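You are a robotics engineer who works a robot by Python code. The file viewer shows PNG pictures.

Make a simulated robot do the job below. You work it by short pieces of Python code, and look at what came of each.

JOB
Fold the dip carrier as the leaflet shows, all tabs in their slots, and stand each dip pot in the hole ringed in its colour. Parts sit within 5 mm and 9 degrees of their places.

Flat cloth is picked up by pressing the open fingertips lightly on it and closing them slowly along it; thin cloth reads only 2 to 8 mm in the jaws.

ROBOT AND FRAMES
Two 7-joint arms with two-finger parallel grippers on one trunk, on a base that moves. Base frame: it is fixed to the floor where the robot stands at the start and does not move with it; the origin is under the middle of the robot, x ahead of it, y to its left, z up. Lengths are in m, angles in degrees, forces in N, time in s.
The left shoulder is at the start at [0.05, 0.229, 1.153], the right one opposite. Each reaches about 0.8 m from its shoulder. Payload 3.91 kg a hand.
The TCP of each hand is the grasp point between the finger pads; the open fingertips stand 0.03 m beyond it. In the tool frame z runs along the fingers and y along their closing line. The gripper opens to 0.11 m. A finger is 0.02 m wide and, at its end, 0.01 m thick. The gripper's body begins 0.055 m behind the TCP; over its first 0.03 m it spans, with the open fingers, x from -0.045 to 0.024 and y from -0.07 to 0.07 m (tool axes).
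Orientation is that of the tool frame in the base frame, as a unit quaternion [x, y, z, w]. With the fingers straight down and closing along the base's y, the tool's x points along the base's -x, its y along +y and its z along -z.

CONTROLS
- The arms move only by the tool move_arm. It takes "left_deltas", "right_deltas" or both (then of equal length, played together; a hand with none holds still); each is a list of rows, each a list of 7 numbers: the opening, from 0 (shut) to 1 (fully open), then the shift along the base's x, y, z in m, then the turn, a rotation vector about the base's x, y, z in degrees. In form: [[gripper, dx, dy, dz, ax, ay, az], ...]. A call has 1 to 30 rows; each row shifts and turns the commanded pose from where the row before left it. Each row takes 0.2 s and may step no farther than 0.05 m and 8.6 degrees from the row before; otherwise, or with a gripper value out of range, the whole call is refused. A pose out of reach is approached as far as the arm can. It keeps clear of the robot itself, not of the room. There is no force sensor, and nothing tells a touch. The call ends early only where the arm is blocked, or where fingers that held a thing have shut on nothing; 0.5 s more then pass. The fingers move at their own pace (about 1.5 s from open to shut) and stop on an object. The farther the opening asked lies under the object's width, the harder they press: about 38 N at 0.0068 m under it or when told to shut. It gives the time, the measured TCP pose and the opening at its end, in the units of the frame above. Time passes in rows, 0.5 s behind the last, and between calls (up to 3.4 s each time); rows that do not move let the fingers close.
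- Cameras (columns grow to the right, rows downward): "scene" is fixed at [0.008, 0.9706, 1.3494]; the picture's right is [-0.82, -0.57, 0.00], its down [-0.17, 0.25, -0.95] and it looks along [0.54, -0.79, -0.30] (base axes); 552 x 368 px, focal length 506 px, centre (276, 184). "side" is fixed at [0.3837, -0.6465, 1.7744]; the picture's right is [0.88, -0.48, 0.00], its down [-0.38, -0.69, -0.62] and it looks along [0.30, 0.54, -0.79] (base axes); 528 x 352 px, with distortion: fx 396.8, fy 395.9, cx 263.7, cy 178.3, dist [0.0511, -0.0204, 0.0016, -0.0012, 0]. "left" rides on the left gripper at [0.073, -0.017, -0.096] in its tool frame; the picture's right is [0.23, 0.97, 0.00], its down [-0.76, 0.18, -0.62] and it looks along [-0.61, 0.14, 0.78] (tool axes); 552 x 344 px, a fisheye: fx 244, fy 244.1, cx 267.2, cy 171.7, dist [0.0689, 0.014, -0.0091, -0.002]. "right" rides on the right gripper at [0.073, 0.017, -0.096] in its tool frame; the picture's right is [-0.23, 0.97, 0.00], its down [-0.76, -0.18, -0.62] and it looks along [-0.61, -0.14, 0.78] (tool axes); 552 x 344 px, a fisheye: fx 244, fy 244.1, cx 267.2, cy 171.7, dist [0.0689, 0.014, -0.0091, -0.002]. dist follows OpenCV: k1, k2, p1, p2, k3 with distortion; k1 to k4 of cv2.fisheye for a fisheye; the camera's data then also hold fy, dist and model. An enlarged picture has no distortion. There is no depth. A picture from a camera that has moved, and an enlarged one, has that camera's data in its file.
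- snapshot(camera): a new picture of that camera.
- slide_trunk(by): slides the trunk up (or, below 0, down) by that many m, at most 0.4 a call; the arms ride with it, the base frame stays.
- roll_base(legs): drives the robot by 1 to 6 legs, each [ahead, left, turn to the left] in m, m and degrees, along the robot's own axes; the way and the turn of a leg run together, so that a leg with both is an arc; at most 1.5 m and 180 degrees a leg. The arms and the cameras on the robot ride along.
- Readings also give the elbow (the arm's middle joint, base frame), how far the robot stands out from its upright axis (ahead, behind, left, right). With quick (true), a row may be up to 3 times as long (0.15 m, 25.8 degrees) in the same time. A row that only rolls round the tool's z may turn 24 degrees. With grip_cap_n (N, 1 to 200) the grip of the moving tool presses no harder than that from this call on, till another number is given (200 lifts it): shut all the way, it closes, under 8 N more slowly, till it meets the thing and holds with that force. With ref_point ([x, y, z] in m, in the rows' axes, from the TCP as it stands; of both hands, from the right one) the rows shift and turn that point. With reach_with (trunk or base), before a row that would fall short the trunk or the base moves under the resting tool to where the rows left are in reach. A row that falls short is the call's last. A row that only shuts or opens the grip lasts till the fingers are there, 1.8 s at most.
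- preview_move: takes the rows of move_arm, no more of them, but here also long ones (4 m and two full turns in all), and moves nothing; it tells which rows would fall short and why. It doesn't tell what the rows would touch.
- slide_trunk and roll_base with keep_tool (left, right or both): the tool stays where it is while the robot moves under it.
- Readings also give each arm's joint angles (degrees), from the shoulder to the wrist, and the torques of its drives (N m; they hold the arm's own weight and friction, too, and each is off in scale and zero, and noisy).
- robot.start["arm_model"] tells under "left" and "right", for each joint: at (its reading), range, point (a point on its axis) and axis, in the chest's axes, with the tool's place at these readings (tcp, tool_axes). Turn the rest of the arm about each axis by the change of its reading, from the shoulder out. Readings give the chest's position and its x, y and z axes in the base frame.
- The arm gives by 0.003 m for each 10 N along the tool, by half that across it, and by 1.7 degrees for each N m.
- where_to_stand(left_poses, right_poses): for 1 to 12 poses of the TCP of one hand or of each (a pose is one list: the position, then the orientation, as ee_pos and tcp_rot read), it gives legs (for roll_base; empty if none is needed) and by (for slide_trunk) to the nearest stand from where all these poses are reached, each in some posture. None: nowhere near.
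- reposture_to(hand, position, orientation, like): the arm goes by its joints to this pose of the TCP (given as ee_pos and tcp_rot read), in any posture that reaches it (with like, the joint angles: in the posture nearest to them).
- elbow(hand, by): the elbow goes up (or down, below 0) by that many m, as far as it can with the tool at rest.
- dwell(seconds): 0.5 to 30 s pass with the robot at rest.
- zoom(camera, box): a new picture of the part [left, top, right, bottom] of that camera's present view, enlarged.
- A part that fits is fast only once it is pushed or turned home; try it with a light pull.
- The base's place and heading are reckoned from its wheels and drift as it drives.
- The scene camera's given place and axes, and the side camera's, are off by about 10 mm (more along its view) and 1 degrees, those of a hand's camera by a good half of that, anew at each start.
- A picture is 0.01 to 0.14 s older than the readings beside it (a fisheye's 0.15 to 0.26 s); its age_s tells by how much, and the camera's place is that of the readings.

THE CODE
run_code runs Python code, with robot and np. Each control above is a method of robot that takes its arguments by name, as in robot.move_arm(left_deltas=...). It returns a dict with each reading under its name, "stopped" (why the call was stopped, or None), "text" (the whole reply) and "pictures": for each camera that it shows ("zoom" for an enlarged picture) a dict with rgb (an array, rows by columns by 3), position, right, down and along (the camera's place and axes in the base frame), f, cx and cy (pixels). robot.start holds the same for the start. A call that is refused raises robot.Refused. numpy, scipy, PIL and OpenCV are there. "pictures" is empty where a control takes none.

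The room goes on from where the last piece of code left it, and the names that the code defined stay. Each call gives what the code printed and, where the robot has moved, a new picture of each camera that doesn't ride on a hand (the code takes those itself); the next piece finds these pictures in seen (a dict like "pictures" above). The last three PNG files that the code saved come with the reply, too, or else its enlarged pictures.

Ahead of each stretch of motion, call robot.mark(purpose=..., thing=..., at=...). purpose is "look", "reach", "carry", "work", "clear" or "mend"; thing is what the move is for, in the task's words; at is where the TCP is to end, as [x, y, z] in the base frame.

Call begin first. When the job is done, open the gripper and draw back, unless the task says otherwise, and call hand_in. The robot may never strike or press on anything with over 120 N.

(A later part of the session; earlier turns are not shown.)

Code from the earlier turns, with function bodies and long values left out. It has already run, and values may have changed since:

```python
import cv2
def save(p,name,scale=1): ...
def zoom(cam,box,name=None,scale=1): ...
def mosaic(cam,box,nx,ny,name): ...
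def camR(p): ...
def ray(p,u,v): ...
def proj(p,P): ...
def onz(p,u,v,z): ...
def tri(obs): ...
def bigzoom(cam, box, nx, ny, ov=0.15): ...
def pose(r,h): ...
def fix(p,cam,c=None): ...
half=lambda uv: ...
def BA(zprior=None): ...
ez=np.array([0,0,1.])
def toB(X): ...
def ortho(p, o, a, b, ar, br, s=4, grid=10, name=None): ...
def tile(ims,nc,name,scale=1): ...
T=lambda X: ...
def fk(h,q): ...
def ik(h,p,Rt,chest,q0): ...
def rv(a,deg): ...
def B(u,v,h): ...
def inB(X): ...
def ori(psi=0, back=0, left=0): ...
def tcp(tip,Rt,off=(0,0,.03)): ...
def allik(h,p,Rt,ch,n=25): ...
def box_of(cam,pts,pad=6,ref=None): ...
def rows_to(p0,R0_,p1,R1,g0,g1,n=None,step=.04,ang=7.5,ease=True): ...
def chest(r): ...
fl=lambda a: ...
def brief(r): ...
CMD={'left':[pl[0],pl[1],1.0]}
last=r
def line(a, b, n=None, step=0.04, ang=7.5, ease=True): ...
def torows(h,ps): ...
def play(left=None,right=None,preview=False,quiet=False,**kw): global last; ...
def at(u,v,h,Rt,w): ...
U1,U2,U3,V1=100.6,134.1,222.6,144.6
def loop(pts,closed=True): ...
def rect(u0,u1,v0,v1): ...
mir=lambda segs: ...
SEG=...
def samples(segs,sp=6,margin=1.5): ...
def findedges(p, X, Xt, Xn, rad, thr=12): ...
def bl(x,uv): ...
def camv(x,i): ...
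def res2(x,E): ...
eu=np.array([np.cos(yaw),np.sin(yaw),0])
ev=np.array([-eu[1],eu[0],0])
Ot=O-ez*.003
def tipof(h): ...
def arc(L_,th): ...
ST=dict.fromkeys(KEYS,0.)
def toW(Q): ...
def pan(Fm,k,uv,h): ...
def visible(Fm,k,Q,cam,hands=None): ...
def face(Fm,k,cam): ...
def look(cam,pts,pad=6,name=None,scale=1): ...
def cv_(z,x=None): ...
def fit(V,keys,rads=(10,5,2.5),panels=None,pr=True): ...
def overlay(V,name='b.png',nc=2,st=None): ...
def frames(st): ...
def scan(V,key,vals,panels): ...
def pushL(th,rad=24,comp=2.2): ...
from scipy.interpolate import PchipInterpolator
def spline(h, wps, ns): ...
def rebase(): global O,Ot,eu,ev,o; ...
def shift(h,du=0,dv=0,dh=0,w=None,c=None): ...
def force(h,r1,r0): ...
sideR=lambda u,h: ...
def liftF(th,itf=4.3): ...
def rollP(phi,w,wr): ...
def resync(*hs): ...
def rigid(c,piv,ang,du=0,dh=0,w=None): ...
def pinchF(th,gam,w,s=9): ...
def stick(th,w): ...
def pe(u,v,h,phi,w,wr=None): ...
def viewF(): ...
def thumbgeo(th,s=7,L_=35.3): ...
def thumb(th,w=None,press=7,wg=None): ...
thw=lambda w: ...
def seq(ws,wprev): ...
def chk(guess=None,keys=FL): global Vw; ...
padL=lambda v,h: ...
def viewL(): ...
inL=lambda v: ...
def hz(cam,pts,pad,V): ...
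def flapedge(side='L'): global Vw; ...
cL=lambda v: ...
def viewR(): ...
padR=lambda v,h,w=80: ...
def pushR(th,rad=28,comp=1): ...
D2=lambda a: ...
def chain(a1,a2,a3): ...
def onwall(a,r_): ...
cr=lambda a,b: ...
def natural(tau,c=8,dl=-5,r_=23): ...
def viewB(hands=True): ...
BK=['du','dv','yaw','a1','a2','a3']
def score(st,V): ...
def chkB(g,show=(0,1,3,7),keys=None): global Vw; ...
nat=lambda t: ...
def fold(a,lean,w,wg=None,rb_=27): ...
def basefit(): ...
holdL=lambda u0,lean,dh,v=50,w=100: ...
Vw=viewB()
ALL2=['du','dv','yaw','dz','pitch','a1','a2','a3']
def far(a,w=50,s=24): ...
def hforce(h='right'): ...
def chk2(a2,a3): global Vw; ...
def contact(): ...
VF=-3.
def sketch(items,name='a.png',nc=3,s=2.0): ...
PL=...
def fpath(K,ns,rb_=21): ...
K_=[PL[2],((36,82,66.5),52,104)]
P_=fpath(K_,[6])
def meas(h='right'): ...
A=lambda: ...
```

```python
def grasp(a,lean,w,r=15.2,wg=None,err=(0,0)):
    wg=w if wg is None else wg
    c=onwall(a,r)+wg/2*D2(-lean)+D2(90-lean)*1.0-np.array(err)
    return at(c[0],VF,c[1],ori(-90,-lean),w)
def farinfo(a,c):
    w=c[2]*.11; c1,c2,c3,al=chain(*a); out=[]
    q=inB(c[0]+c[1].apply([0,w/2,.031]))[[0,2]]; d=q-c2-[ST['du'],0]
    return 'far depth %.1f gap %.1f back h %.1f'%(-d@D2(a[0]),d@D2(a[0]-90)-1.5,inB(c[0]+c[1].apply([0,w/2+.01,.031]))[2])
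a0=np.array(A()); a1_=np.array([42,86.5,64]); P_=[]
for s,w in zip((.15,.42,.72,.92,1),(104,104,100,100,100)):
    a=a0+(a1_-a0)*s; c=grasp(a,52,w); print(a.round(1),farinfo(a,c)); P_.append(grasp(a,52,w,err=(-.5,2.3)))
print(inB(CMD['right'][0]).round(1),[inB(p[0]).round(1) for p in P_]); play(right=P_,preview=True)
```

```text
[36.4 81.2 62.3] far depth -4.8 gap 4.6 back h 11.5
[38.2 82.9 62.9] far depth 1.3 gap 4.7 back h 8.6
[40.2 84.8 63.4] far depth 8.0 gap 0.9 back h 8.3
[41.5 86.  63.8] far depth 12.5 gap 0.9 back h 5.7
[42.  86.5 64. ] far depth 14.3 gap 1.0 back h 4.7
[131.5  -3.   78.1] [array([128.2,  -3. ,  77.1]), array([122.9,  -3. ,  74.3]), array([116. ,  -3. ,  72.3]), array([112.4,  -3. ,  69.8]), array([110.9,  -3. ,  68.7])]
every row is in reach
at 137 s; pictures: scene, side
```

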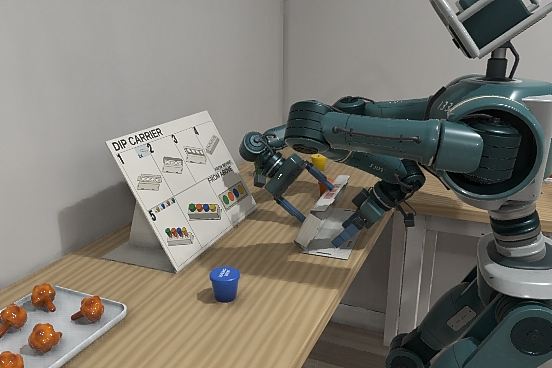

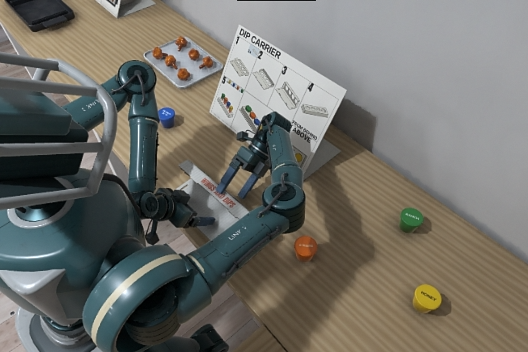

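```python
P_=[]
for s,w,wg in zip((.15,.42,.72,.92,1),(104,104,104,100,100),(104,103.5,102,100.5,100)):
    a=a0+(a1_-a0)*s; P_.append(grasp(a,52-.5*s,w,wg=wg,err=(-.5,2.3)))
play(right=P_)
chkB((42,86,64)); print(farinfo(A(),meas()))
sketch([(A(),[meas(),meas('left')])],nc=1,s=3)
```

```text
t 138.2 stopped None
left tip [39.6 49.7 11.2] w 0.1001 err [-1.1 -0.3 10.8] rot [-0.02 -1.41 -0.31] 
   q [95.9, 4.2, -121.3, 136.4, -138.3, 95.0, -41.8] tq [2.29, 0.01, -0.97, 1.4, 1.25, -2.85, 0.08]
right tip [86.6 -4.1 52.8] w 0.0998 err [-1.1 -1.1  2.3] rot [ 0.01  0.42 -0.11] 
   q [84.7, 9.1, -101.4, 62.3, -46.0, 107.0, -32.8] tq [13.5, -0.38, 3.96, 0.21, 0.01, -0.22, 0.0]
du=0.28±0.13 dv=-0.74±0.18 yaw=0.02±0.02 a1=40.62±0.16 a2=88.52±0.17 a3=60.73±0.57 n 399 cost 25.3
   Bk r 20.0 gap 9.5   Pn r 15.3 gap 0.7  w 0.0998 F [-0.3 -0.1  1.4]
far depth 14.2 gap 0.0 back h 5.0
at 138 s; pictures: scene, side, b.png, a.png
```

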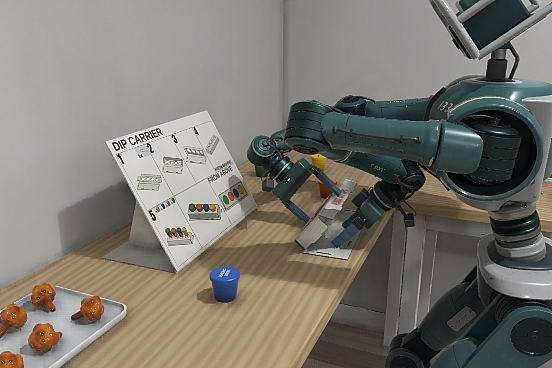

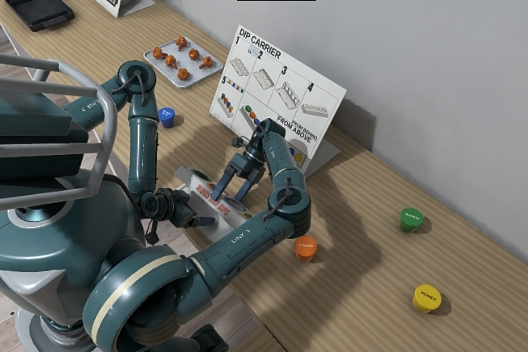

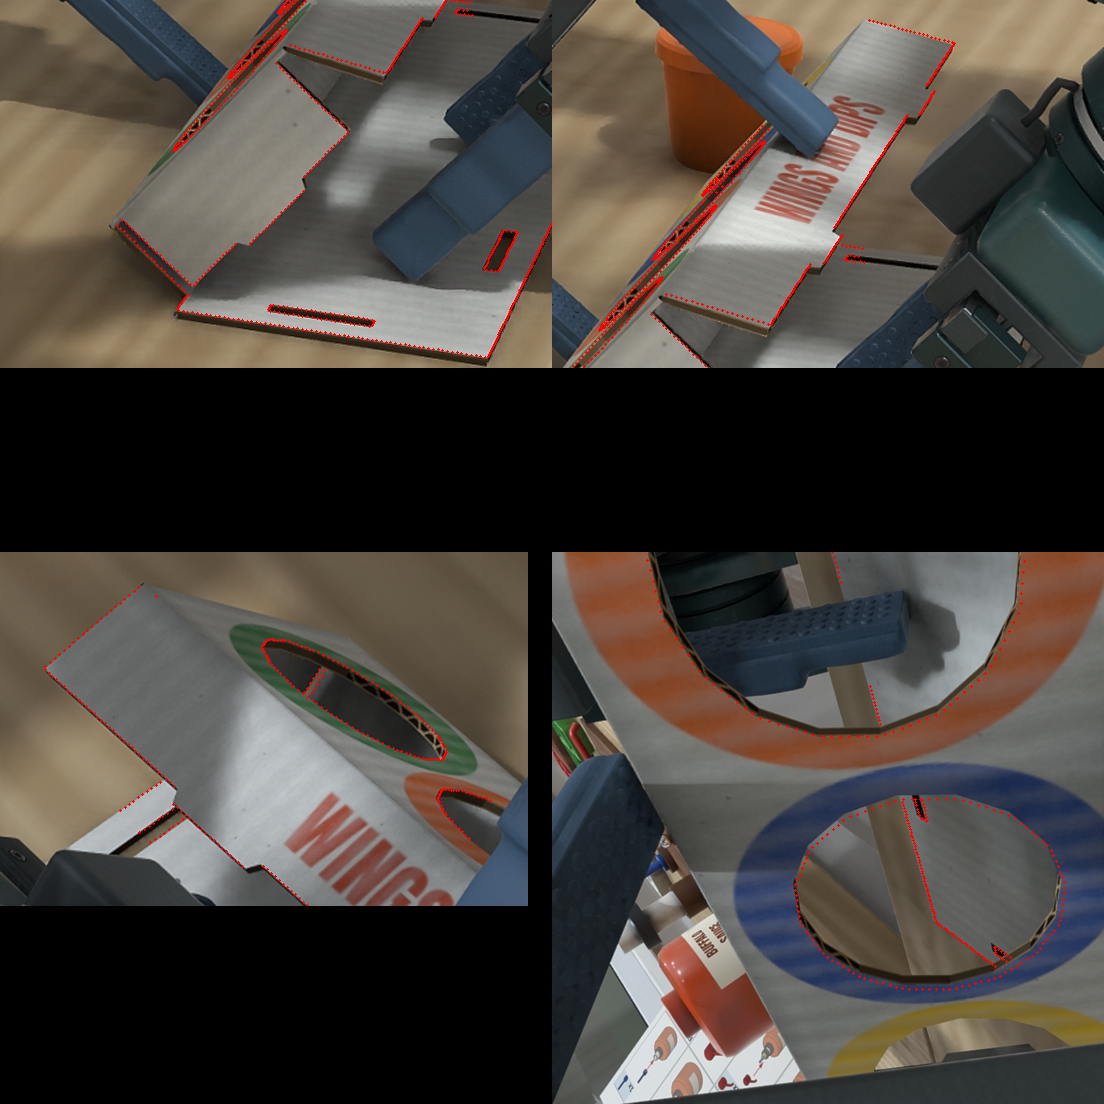

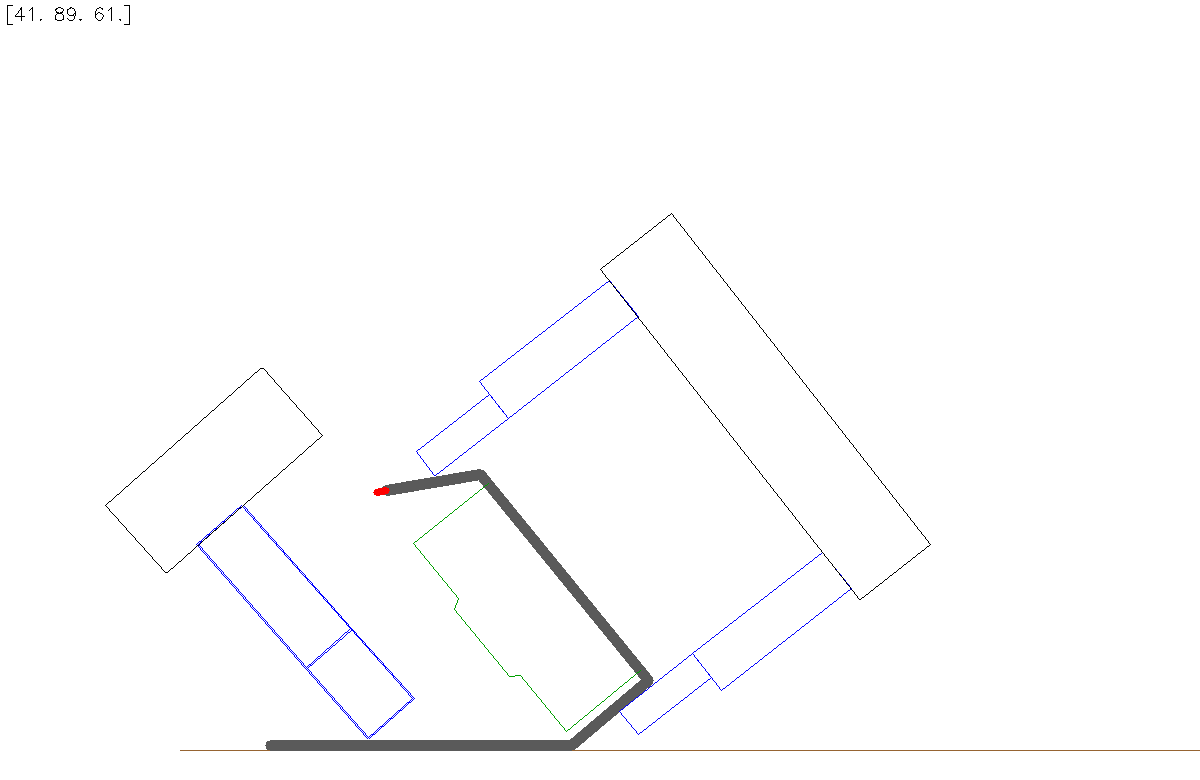

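```python
def strad(a1,lean,w,wg,d=14.2,err=(0,0)):
    c=np.array([U1+ST['du'],1.5])+(U2-U1-d)*D2(a1)+1.5*D2(a1-90)-wg/2*D2(-lean)+D2(90-lean)-np.array(err)
    return at(c[0],VF,c[1],ori(-90,-lean),w)
print(inB(strad(40.6,51.5,100,100,err=(-1,2.3))[0]).round(1),inB(CMD['right'][0]).round(1))
P_=[strad(a,l,w,wg,err=(-.9*k,2.0*k)) for a,l,w,wg,k in((41,51,100,97,1),(42,49.8,96.5,94,.9),(43,48.3,93,92,.8),(44,47,89,91,.7),(44.7,45.8,85,91,.6),(45,45.2,85,91,.5),(45,45.2,85,91,.5))]
play(right=P_)
chkB((45,89,88)); print(farinfo(A(),meas()))
sketch([(A(),[meas(),meas('left')])],nc=1,s=3)
```

```text
[110.6  -3.   69. ] [111.1  -3.   69.2]
t 139.7 stopped None
left tip [39.6 49.7 11.2] w 0.1001 err [-1.1 -0.3 10.8] rot [-0.02 -1.41 -0.31] 
   q [95.9, 4.2, -121.3, 136.4, -138.3, 95.0, -41.8] tq [1.87, -0.39, -1.07, 1.14, 1.28, -2.81, 0.03]
right tip [83.5 -3.3 46.1] w 0.0897 err [-1.2 -0.3  0. ] rot [ 0.15  0.54 -0.01] 
   q [86.6, 11.6, -101.5, 69.5, -49.5, 101.3, -30.5] tq [13.2, -1.11, 4.34, 0.25, 0.28, -0.17, -0.09]
du=0.13±0.13 dv=-0.48±0.21 yaw=-0.00±0.03 a1=41.35±0.18 a2=93.71±0.16 a3=92.42±0.48 n 326 cost 21.2
   Bk r 13.7 gap 11.3   Pn r 14.3 gap 1.3  w 0.0897 F [ 0.1 -0.1  0.7]
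far depth 15.7 gap -1.5 back h 6.1
at 140 s; pictures: scene, side, b.png, a.png
```

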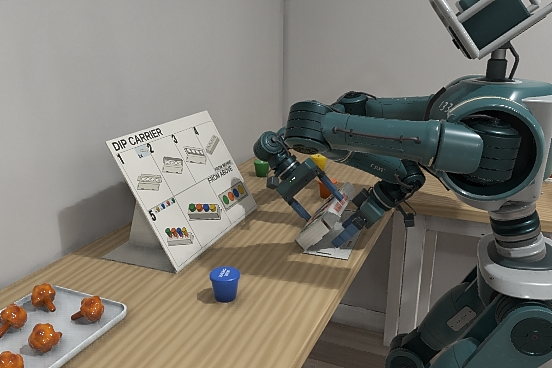

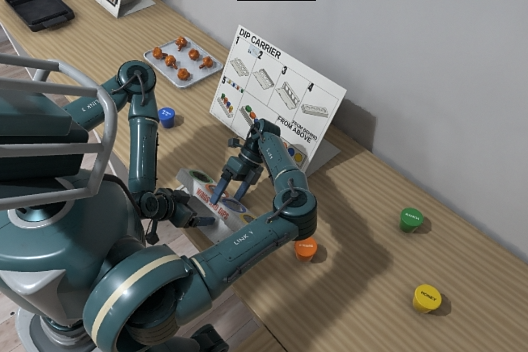

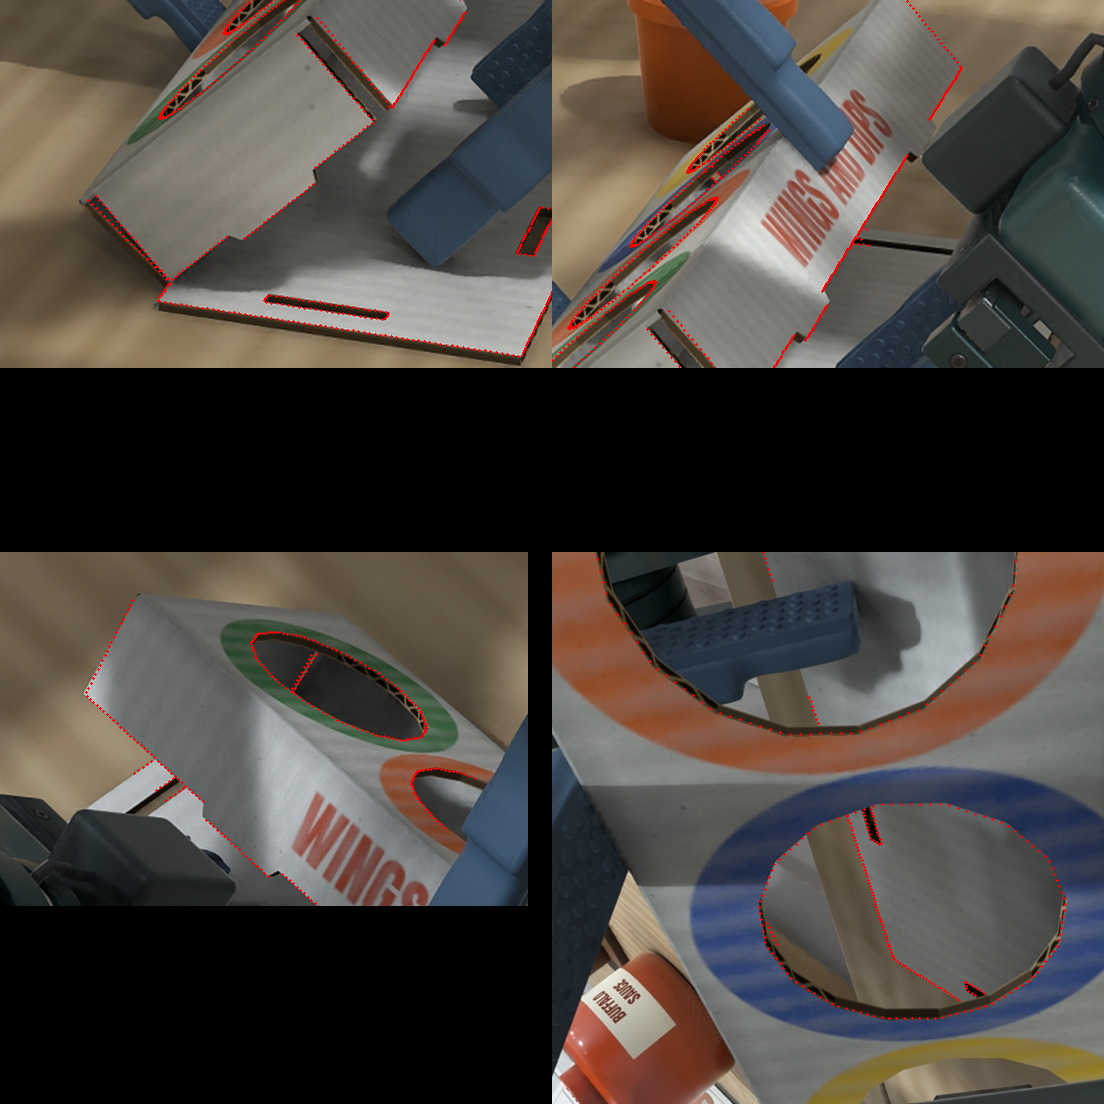

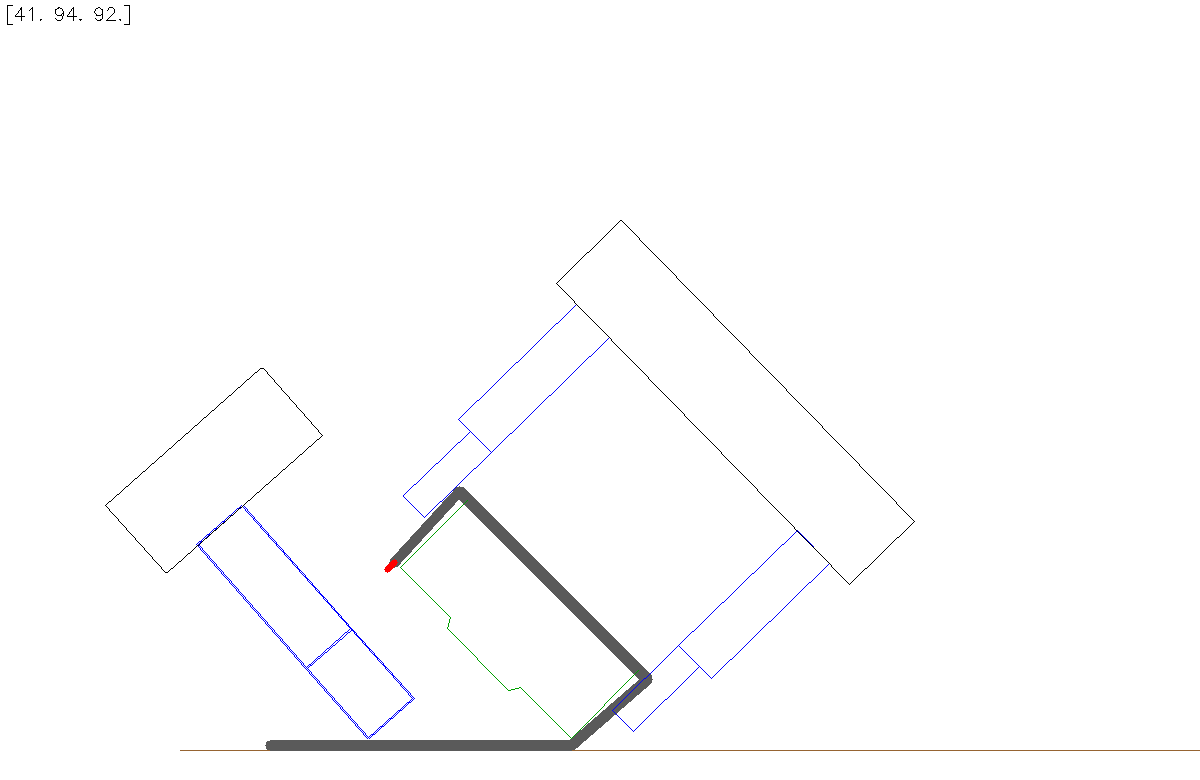

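```python
print(SEG.keys()); print({k:np.round(np.array(SEG[k]).reshape(-1,4) if np.array(SEG[k]).size<200 else 0,1).tolist() for k in('L','front','base')})
Fm=frames(ST); w_=lambda k,u,v:toW(pan(Fm,k,[(u,v)],1.5))[0]
def flapviews(cams):
    Fm=frames(ST); w=lambda k,u,v:toW(pan(Fm,k,[(u,v)],1.5))[0]; V=[]
    for c,k in cams:
        s=1 if k=='L' else -1
        V.append(look(c,[w(k,134,s*144),w(k,222,s*144),w(k,134,s*180),w(k,222,s*180)],6))
    return V
V=flapviews([('left','L'),('left','R'),('scene','L'),('side','R')])
im=robot.snapshot(camera='left')['pictures']['left']; save(im,'a.png',2)
overlay(V)
```

```text
dict_keys(['base', 'back', 'top', 'front', 'L', 'R'])
{'L': [[217.3, 144.6, 217.3, 176.2], [217.3, 176.2, 194.7, 176.2], [194.7, 176.2, 192.4, 179.5], [192.4, 179.5, 164.3, 179.5], [164.3, 179.5, 162.0, 176.2], [162.0, 176.2, 139.4, 176.2], [139.4, 176.2, 139.4, 144.6]], 'front': [[222.6, -144.0, 254.5, -144.0], [254.5, -144.0, 254.5, -91.3], [254.5, -91.3, 257.9, -89.0], [257.9, -89.0, 257.9, -61.0], [257.9, -61.0, 254.5, -58.8], [254.5, -58.8, 254.5, 58.8], [254.5, 58.8, 257.9, 61.0], [257.9, 61.0, 257.9, 89.0], [257.9, 89.0, 254.5, 91.3], [254.5, 91.3, 254.5, 144.0], [254.5, 144.0, 222.6, 144.0]], 'base': [[100.6, 144.1, 100.6, 156.1], [100.6, 156.1, 0.0, 156.1], [0.0, 156.1, 0.0, -156.1], [0.0, -156.1, 100.6, -156.1], [100.6, -156.1, 100.6, -144.1], [9.5, 58.2, 9.5, 92.1], [9.5, 92.1, 14.3, 92.1], [14.3, 92.1, 14.3, 58.2], [14.3, 58.2, 9.5, 58.2], [9.5, -92.1, 9.5, -58.2], [9.5, -58.2, 14.3, -58.2], [14.3, -58.2, 14.3, -92.1], [14.3, -92.1, 9.5, -92.1], [39.2, 141.9, 39.2, 146.6], [39.2, 146.6, 73.1, 146.6], [73.1, 146.6, 73.1, 141.9], [73.1, 141.9, 39.2, 141.9], [39.2, -146.6, 39.2, -141.9], [39.2, -141.9, 73.1, -141.9], [73.1, -141.9, 73.1, -146.6],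 [73.1, -146.6, 39.2, -146.6]]}
at 140 s; pictures: a.png, b.png
```

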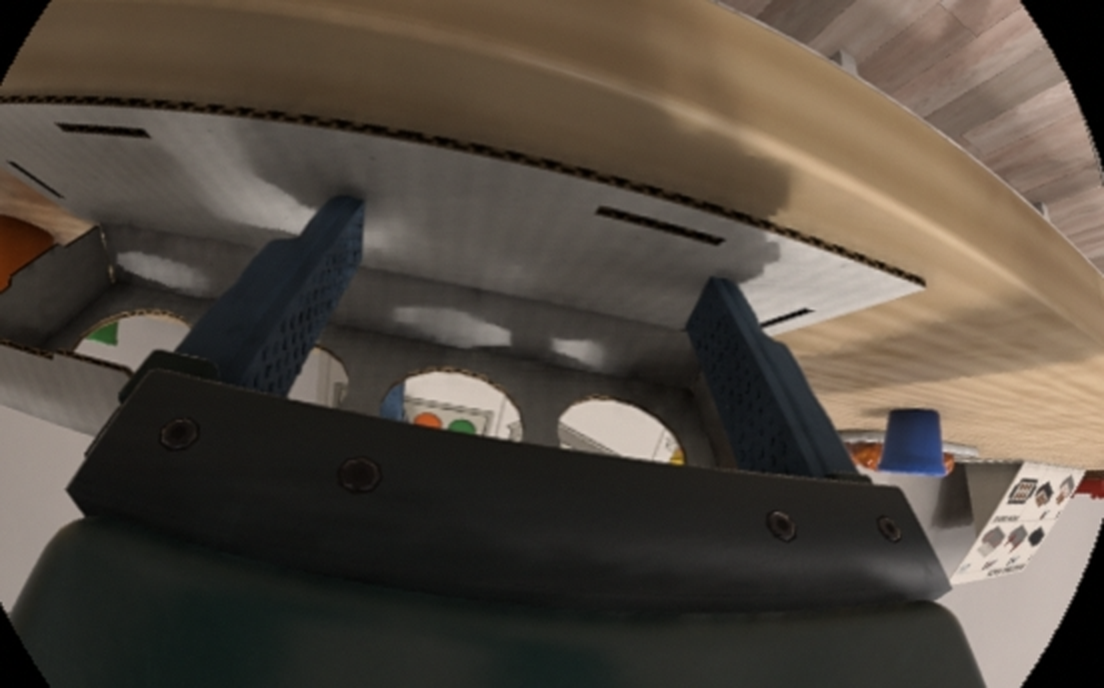

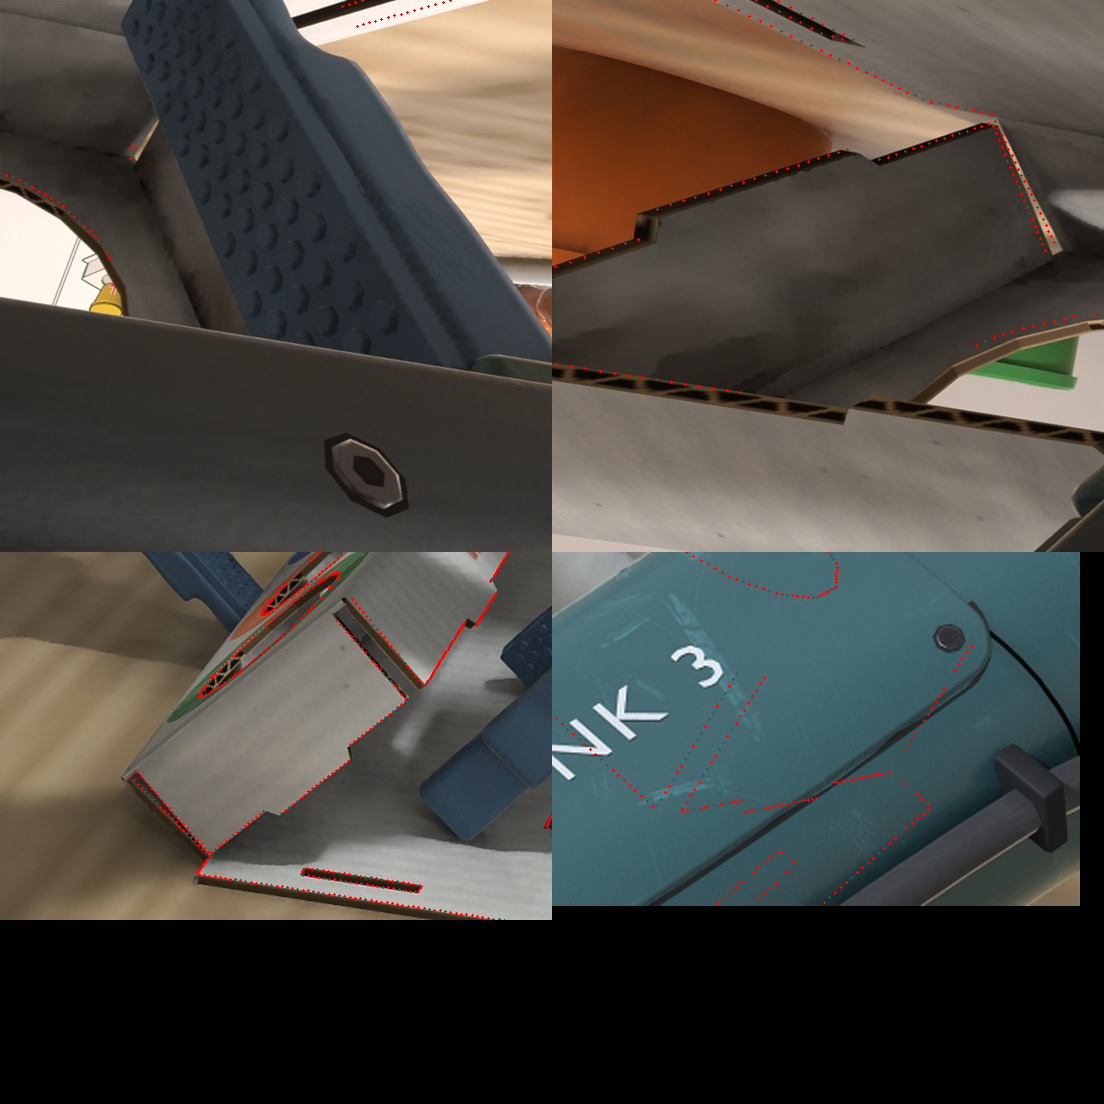

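```python
Fm=frames(ST); w=lambda k,u,v:toW(pan(Fm,k,[(u,v)],1.5))[0]
VL=[look('left',[w('base',0,-150),w('base',100,-150),w('base',0,-50),w('top',160,-100)],4),look('left',[w('base',0,156),w('base',60,156),w('base',0,50)],6),look('left',[w('top',150,-70),w('top',150,130),w('top',190,0)],6),V[1]]
fit(Vw[:6]+VL+[V[2]],BK+['aL','aR'],(12,8,4,2)); overlay(VL)
```

```text
du=0.18±0.13 dv=-0.67±0.19 yaw=0.02±0.03 a1=41.69±0.20 a2=93.11±0.20 a3=90.85±0.28 aL=87.05±0.71 aR=90.06±0.39 n 571 cost 32.1
   left tip seen [40.1 48.4 10.2] cmd [40.7 50.   0.4]
at 140 s; pictures: b.png
```

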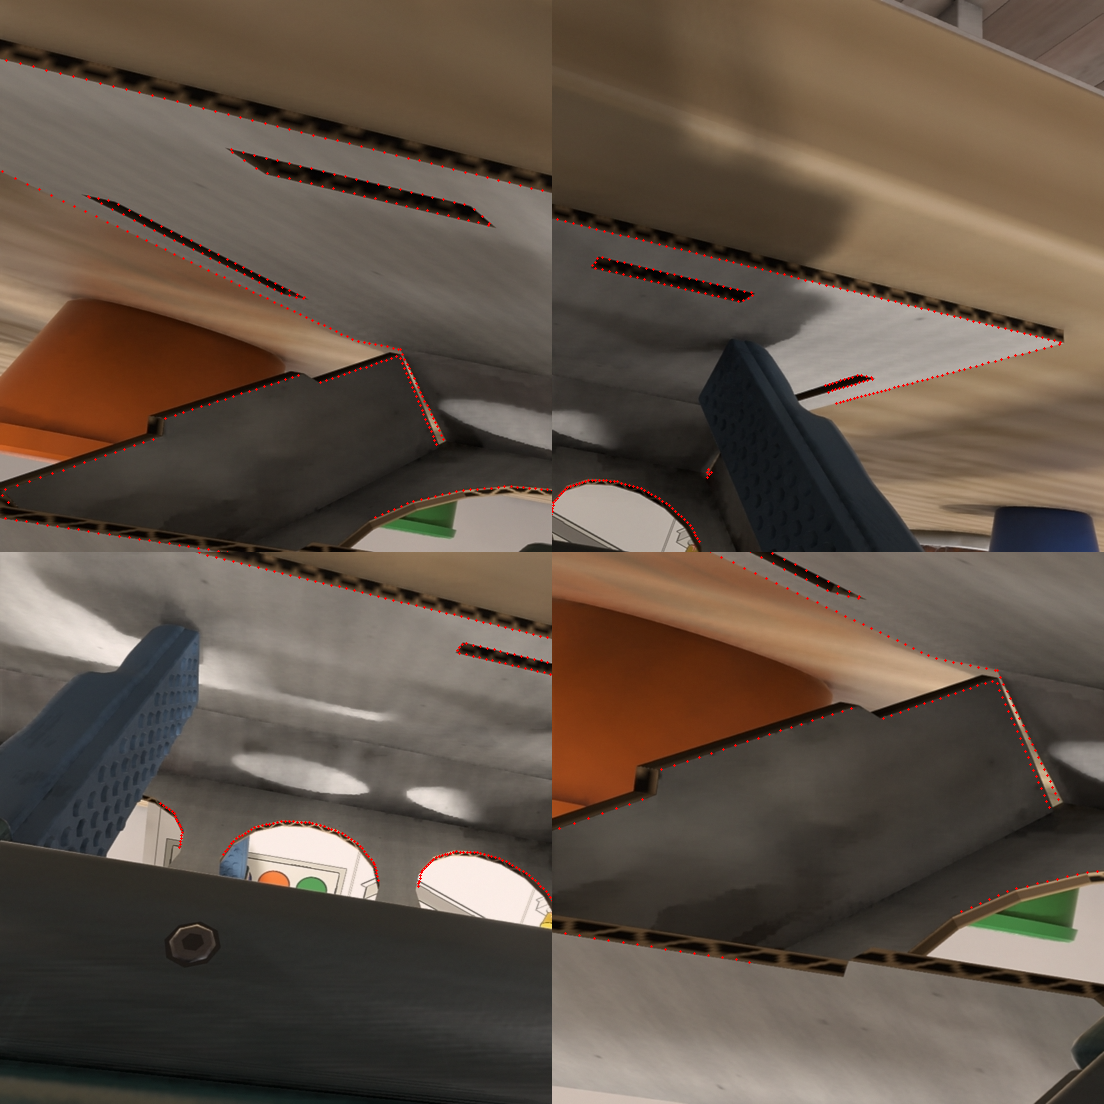

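```python
from scipy.spatial import cKDTree
def handpts(c,h='left'):
    w=c[2]*110; Q=[]
    for sg in(-1,1):
        for z in np.arange(-55,31.1,4.3):
            th=10 if z>0 else 15.4
            Q+=[(x,sg*(w/2+y),z) for x in(-10,-5,0,5,10) for y in(0,th/2,th)]
    Q+=[(x,y,z) for x in np.linspace(-45,24,12) for y in np.linspace(-70,70,24) for z in(-55,-70,-85)]
    Q+=[(x,y,z) for x in np.linspace(-50,50,10) for y in np.linspace(-60,60,10) for z in(-100,-130,-160)]
    Q+=[(73+x,(-17 if h=='left' else 17)+y,-100+z) for x in(-20,0,20) for y in(-20,0,20) for z in(-20,0,20)]
    X=c[0]+c[1].apply(np.array(Q)/1000); return (X-Ot)@np.array([eu,ev,ez]).T*1000
def cardpts(st,ks=('back','top','front','L','R')):
    Fm=frames(st); return np.vstack([pan(Fm,k,samples(SEG[k],2,0)[0],1.5) for k in ks])
dist=lambda P,Q:cKDTree(P).query(Q)[0].min()
WL=[at(39,50,20,ori(0,39),100),at(14,62,28,ori(0,24),80),at(-3,120,36,ori(0,7),80),at(6,200,48,ori(0,0),80),at(55,218,60,ori(0,0),80)]
PLx=spline('left',WL,[3,3,4,4,4])
print('card',[round(dist(handpts(c),cardpts(ST))) for c in PLx]); print('right',[round(dist(handpts(c),handpts(CMD['right'],'right'))) for c in PLx]); print('low',[round(handpts(c)[:,2].min()) for c in PLx])
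play(left=PLx,preview=True)
piv=(U1+ST['du'],1.5)
play(right=[rigid(CMD['right'],piv,a) for a in np.linspace(5,46,8)],preview=True)
```

```text
card [28, 23, 19, 17, 23, 29, 32, 34, 33, 35, 34, 33, 30, 26, 21, 17, 19, 21]
right [31, 36, 36, 35, 39, 42, 45, 46, 50, 58, 74, 94, 109, 117, 110, 99, 90, 86]
low [-3, 6, 13, 17, 20, 23, 26, 28, 31, 34, 37, 40, 44, 47, 51, 55, 58, 59]
every row is in reach
every row is in reach
at 140 s; pictures: scene, side
```

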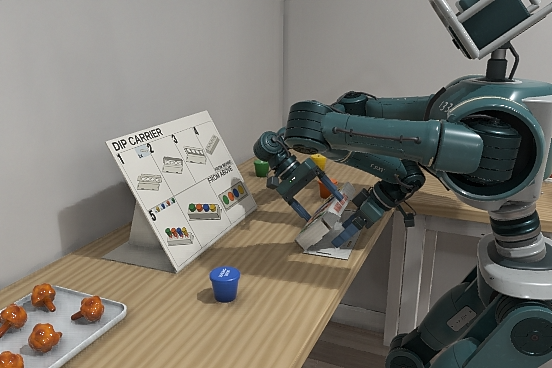

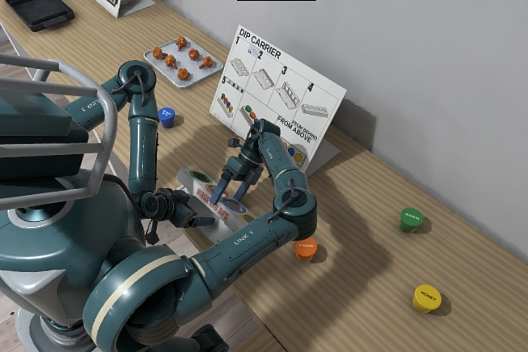

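```python
robot.mark(purpose='clear',thing='base of the dip carrier',at=fl(WL[-1][0]))
c0=list(CMD['right']); ss=lambda s:s*s*(3-2*s)
r=play(left=PLx)
if not r['stopped']:
    PR=[rigid(c0,piv,35*ss(i/9),w=88 if i>=7 else None) for i in range(1,10)]
    robot.mark(purpose='work',thing='top panel of the dip carrier, tabs to their slots',at=fl(rigid(c0,piv,45)[0]))
    play(right=PR+PR[-1:])
    chkB((79,91,90),show=(0,1,3,4))
    tile([robot.snapshot(camera=c)['pictures'][c] for c in('left','right')],1,'a.png',2)
```

```text
t 143.7 stopped None
left tip [ 54.8 219.4  58.2] w 0.0801 err [-0.2  1.4 -1.8] rot [-0.24 -0.08 -0.07] 
   q [106.2, 54.3, -109.9, 128.7, -86.6, 78.8, -109.6] tq [9.7, -0.04, 4.86, 0.94, -0.16, 0.01, 0.02]
right tip [83.7 -2.8 47.6] w 0.0897 err [-1.   0.2  1.5] rot [0.11 0.77 0.  ] 
   q [86.5, 11.6, -101.5, 69.5, -49.5, 101.4, -30.4] tq [13.33, -0.8, 4.16, 0.18, 0.04, -0.25, -0.09]
t 145.8 stopped None
left tip [ 54.5 219.4  58. ] w 0.0801 err [-0.5  1.4 -2. ] rot [-0.21  0.15  0.04] 
   q [106.1, 54.3, -109.9, 128.8, -86.8, 78.8, -109.4] tq [8.94, -0.86, 4.94, 0.12, -0.07, -0.01, 0.03]
right tip [62.9 -3.8 29.9] w 0.0901 err [ 0.9 -0.8  1.1] rot [ 0.17 -0.15 -0.38] 
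   q [98.2, 20.1, -106.6, 107.3, -75.9, 75.1, -4.9] tq [11.2, 0.1, 4.04, -0.13, 0.01, -0.19, -0.06]
du=0.63±0.12 dv=-0.05±0.22 yaw=-0.38±0.02 a1=74.34±0.14 a2=95.33±0.14 a3=89.45±0.17 n 357 cost 20.5
   Bk r 13.7 gap 10.8   Pn r 13.5 gap 0.8  w 0.0901 F [ 0.6 12.7 28.5]
at 146 s; pictures: scene, side, b.png, a.png
```

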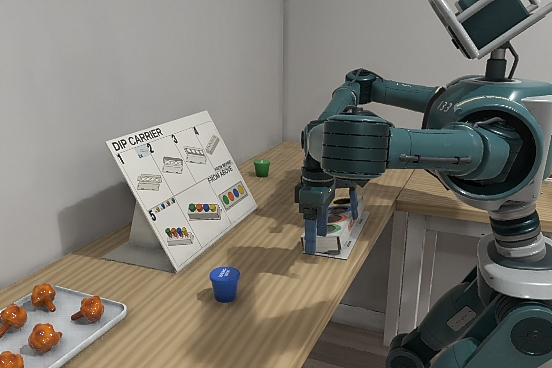

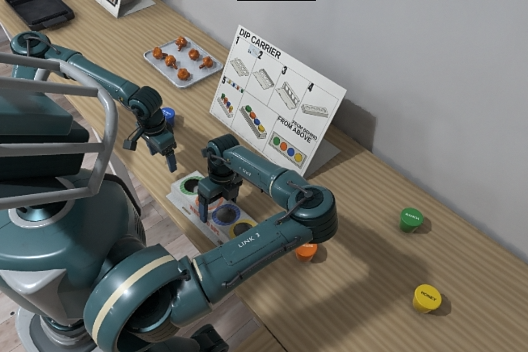

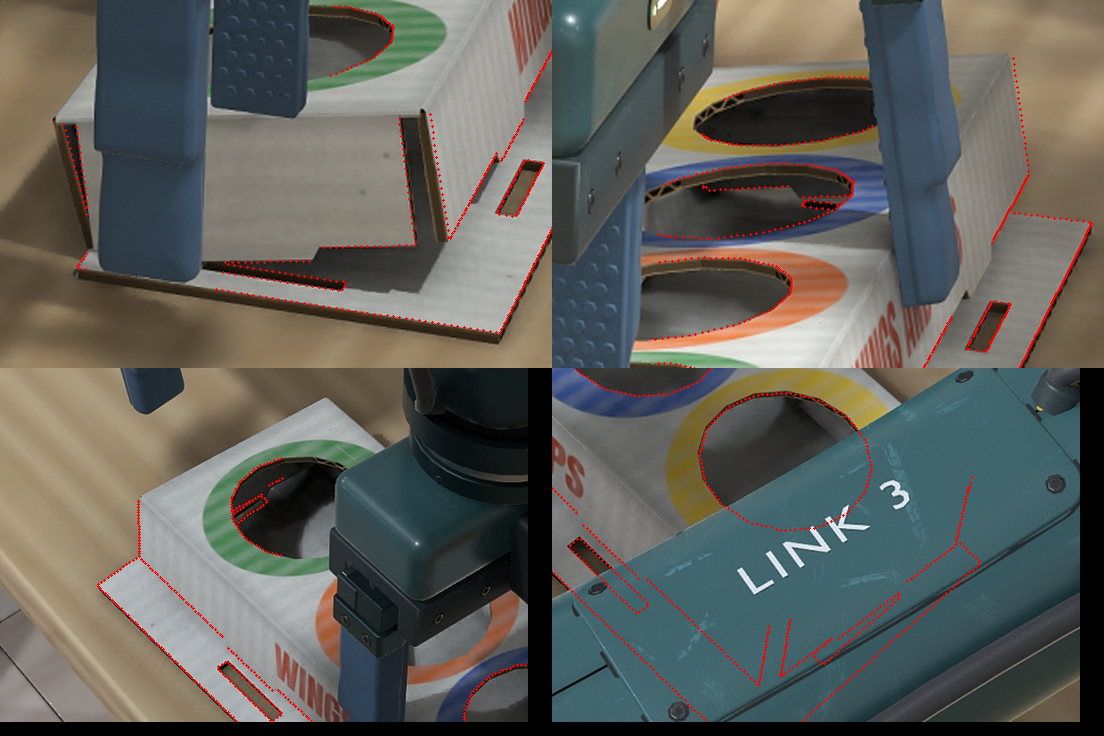

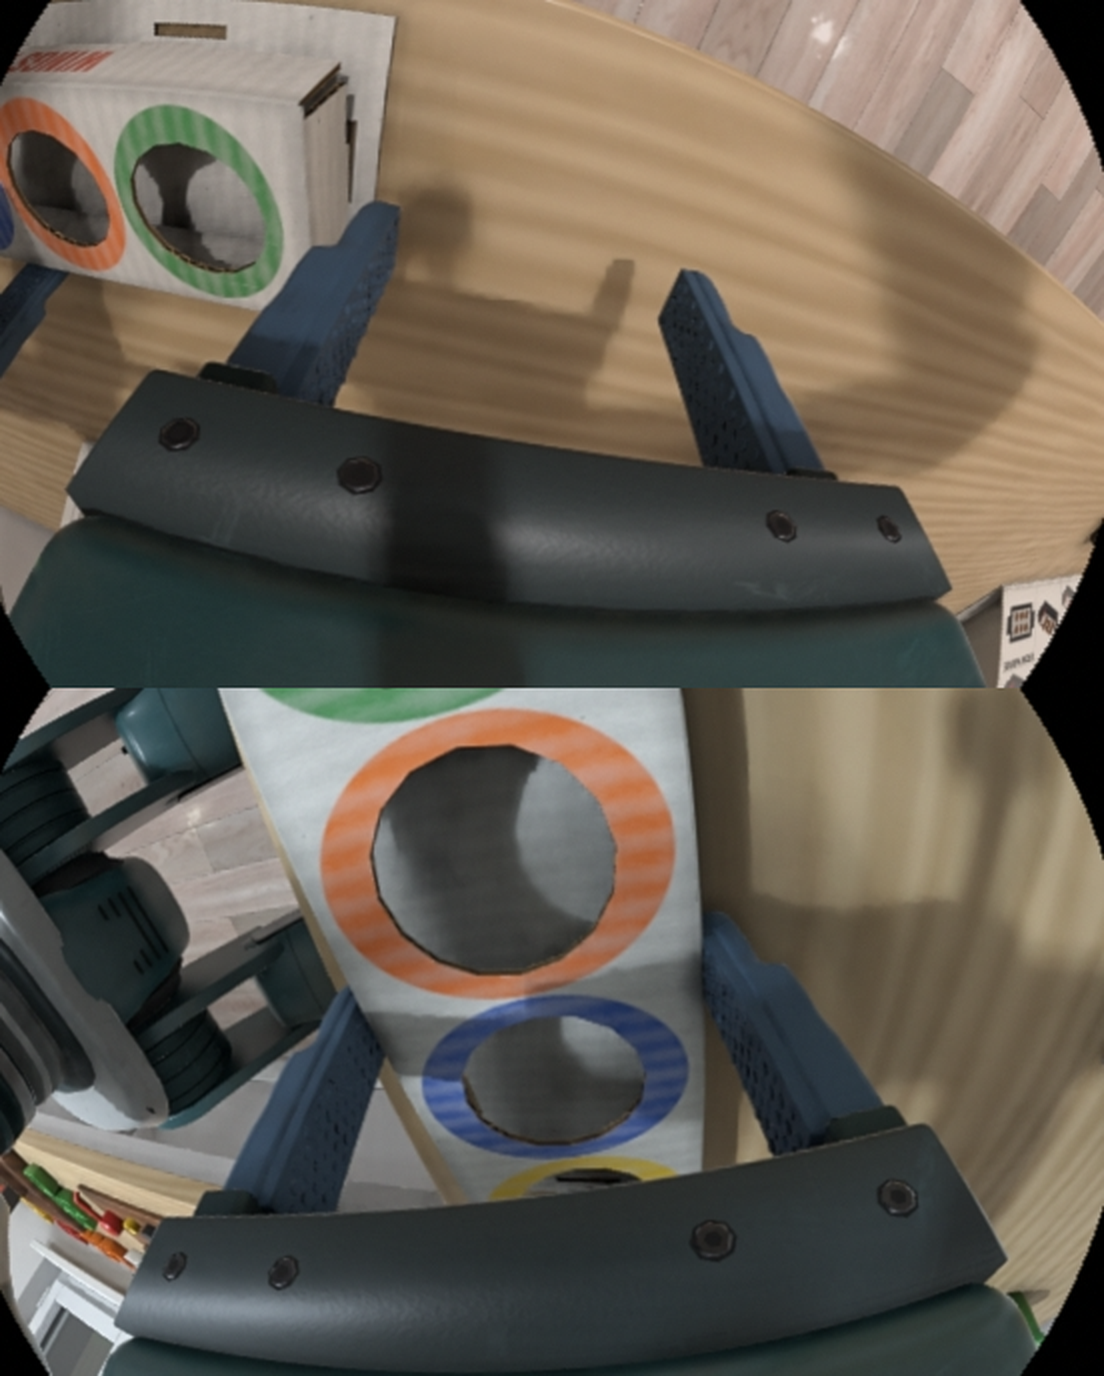

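```python
def viewC():
    Fm=frames(ST); w=lambda k,u,v:toW(pan(Fm,k,[(u,v)],1.5))[0]
    return [look('left',[w('base',0,156),w('base',80,156),w('top',222,130),w('top',160,130)],4),look('left',[w('base',0,50),w('base',0,100),w('top',222,50),w('top',222,100)],4),
            look('scene',[w('top',134,144),w('base',0,156),w('base',100,156),w('top',222,144)],5),look('scene',[w('top',150,-102),w('top',206,-102),w('top',178,-10),w('base',0,-156),w('base',0,-50)],4),
            look('right',[w('base',30,-144),w('base',80,-144),w('top',178,-70)],6),look('side',[w('base',0,156),w('base',0,50),w('top',134,144)],4),
            look('left',[w('top',134,140),w('top',222,140),w('top',134,0),w('top',222,0)],4),look('right',[w('top',150,60),w('top',206,60),w('top',150,-110),w('top',206,-110)],4),look('side',[w('base',0,-100),w('base',0,0),w('top',134,-100),w('top',134,0)],4)]
def land():
    st={**ST,'du':0,'dv':0,'yaw':0,'dz':0,'pitch':0,'roll':0}; out=[]
    for k,uv in(('front',(257.9,75)),('L',(164.3,179.5)),('R',(164.3,-179.5))):
        now=pan(frames(st),k,[uv],1.5)[0]
        for d in np.arange(0,20,.1):
            q=pan(frames({**st,'a1':st['a1']+d}),k,[uv],1.5)[0]
            if q[2]<=3: break
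        print('  ',k,'now',now.round(1),'lands',q.round(1),'after',round(d,1))
Vc=viewC(); fit(Vc,ALL2+['aL','aR'],(14,8,4,2)); overlay(Vc[:6],nc=3); tile([z for z in Vc[:6] if z is not None],3,'a.png'); land()
```

```text
du=0.67±0.13 dv=0.17±0.21 yaw=-0.44±0.02 dz=-0.18±0.18 pitch=0.03±0.13 a1=74.29±0.17 a2=95.77±0.19 a3=89.75±0.19 aL=89.93±0.19 aR=103.92±12.55 n 522 cost 26.1
   left tip seen [ 56.  219.4  56.9] cmd [ 55. 218.  60.]
   right tip seen [62.1 -3.8 30.3] cmd [62.  -3.  28.8]
   front now [16.3 75.  14.3] lands [15.3 75.   2.9] after 7.7
   L now [ 73.9 144.6   4.6] lands [ 73.8 144.6   3. ] after 3.4
   R now [  74.1 -136.2    5.6] lands [  73.8 -136.2    3. ] after 5.6
at 146 s; pictures: b.png, a.png
```

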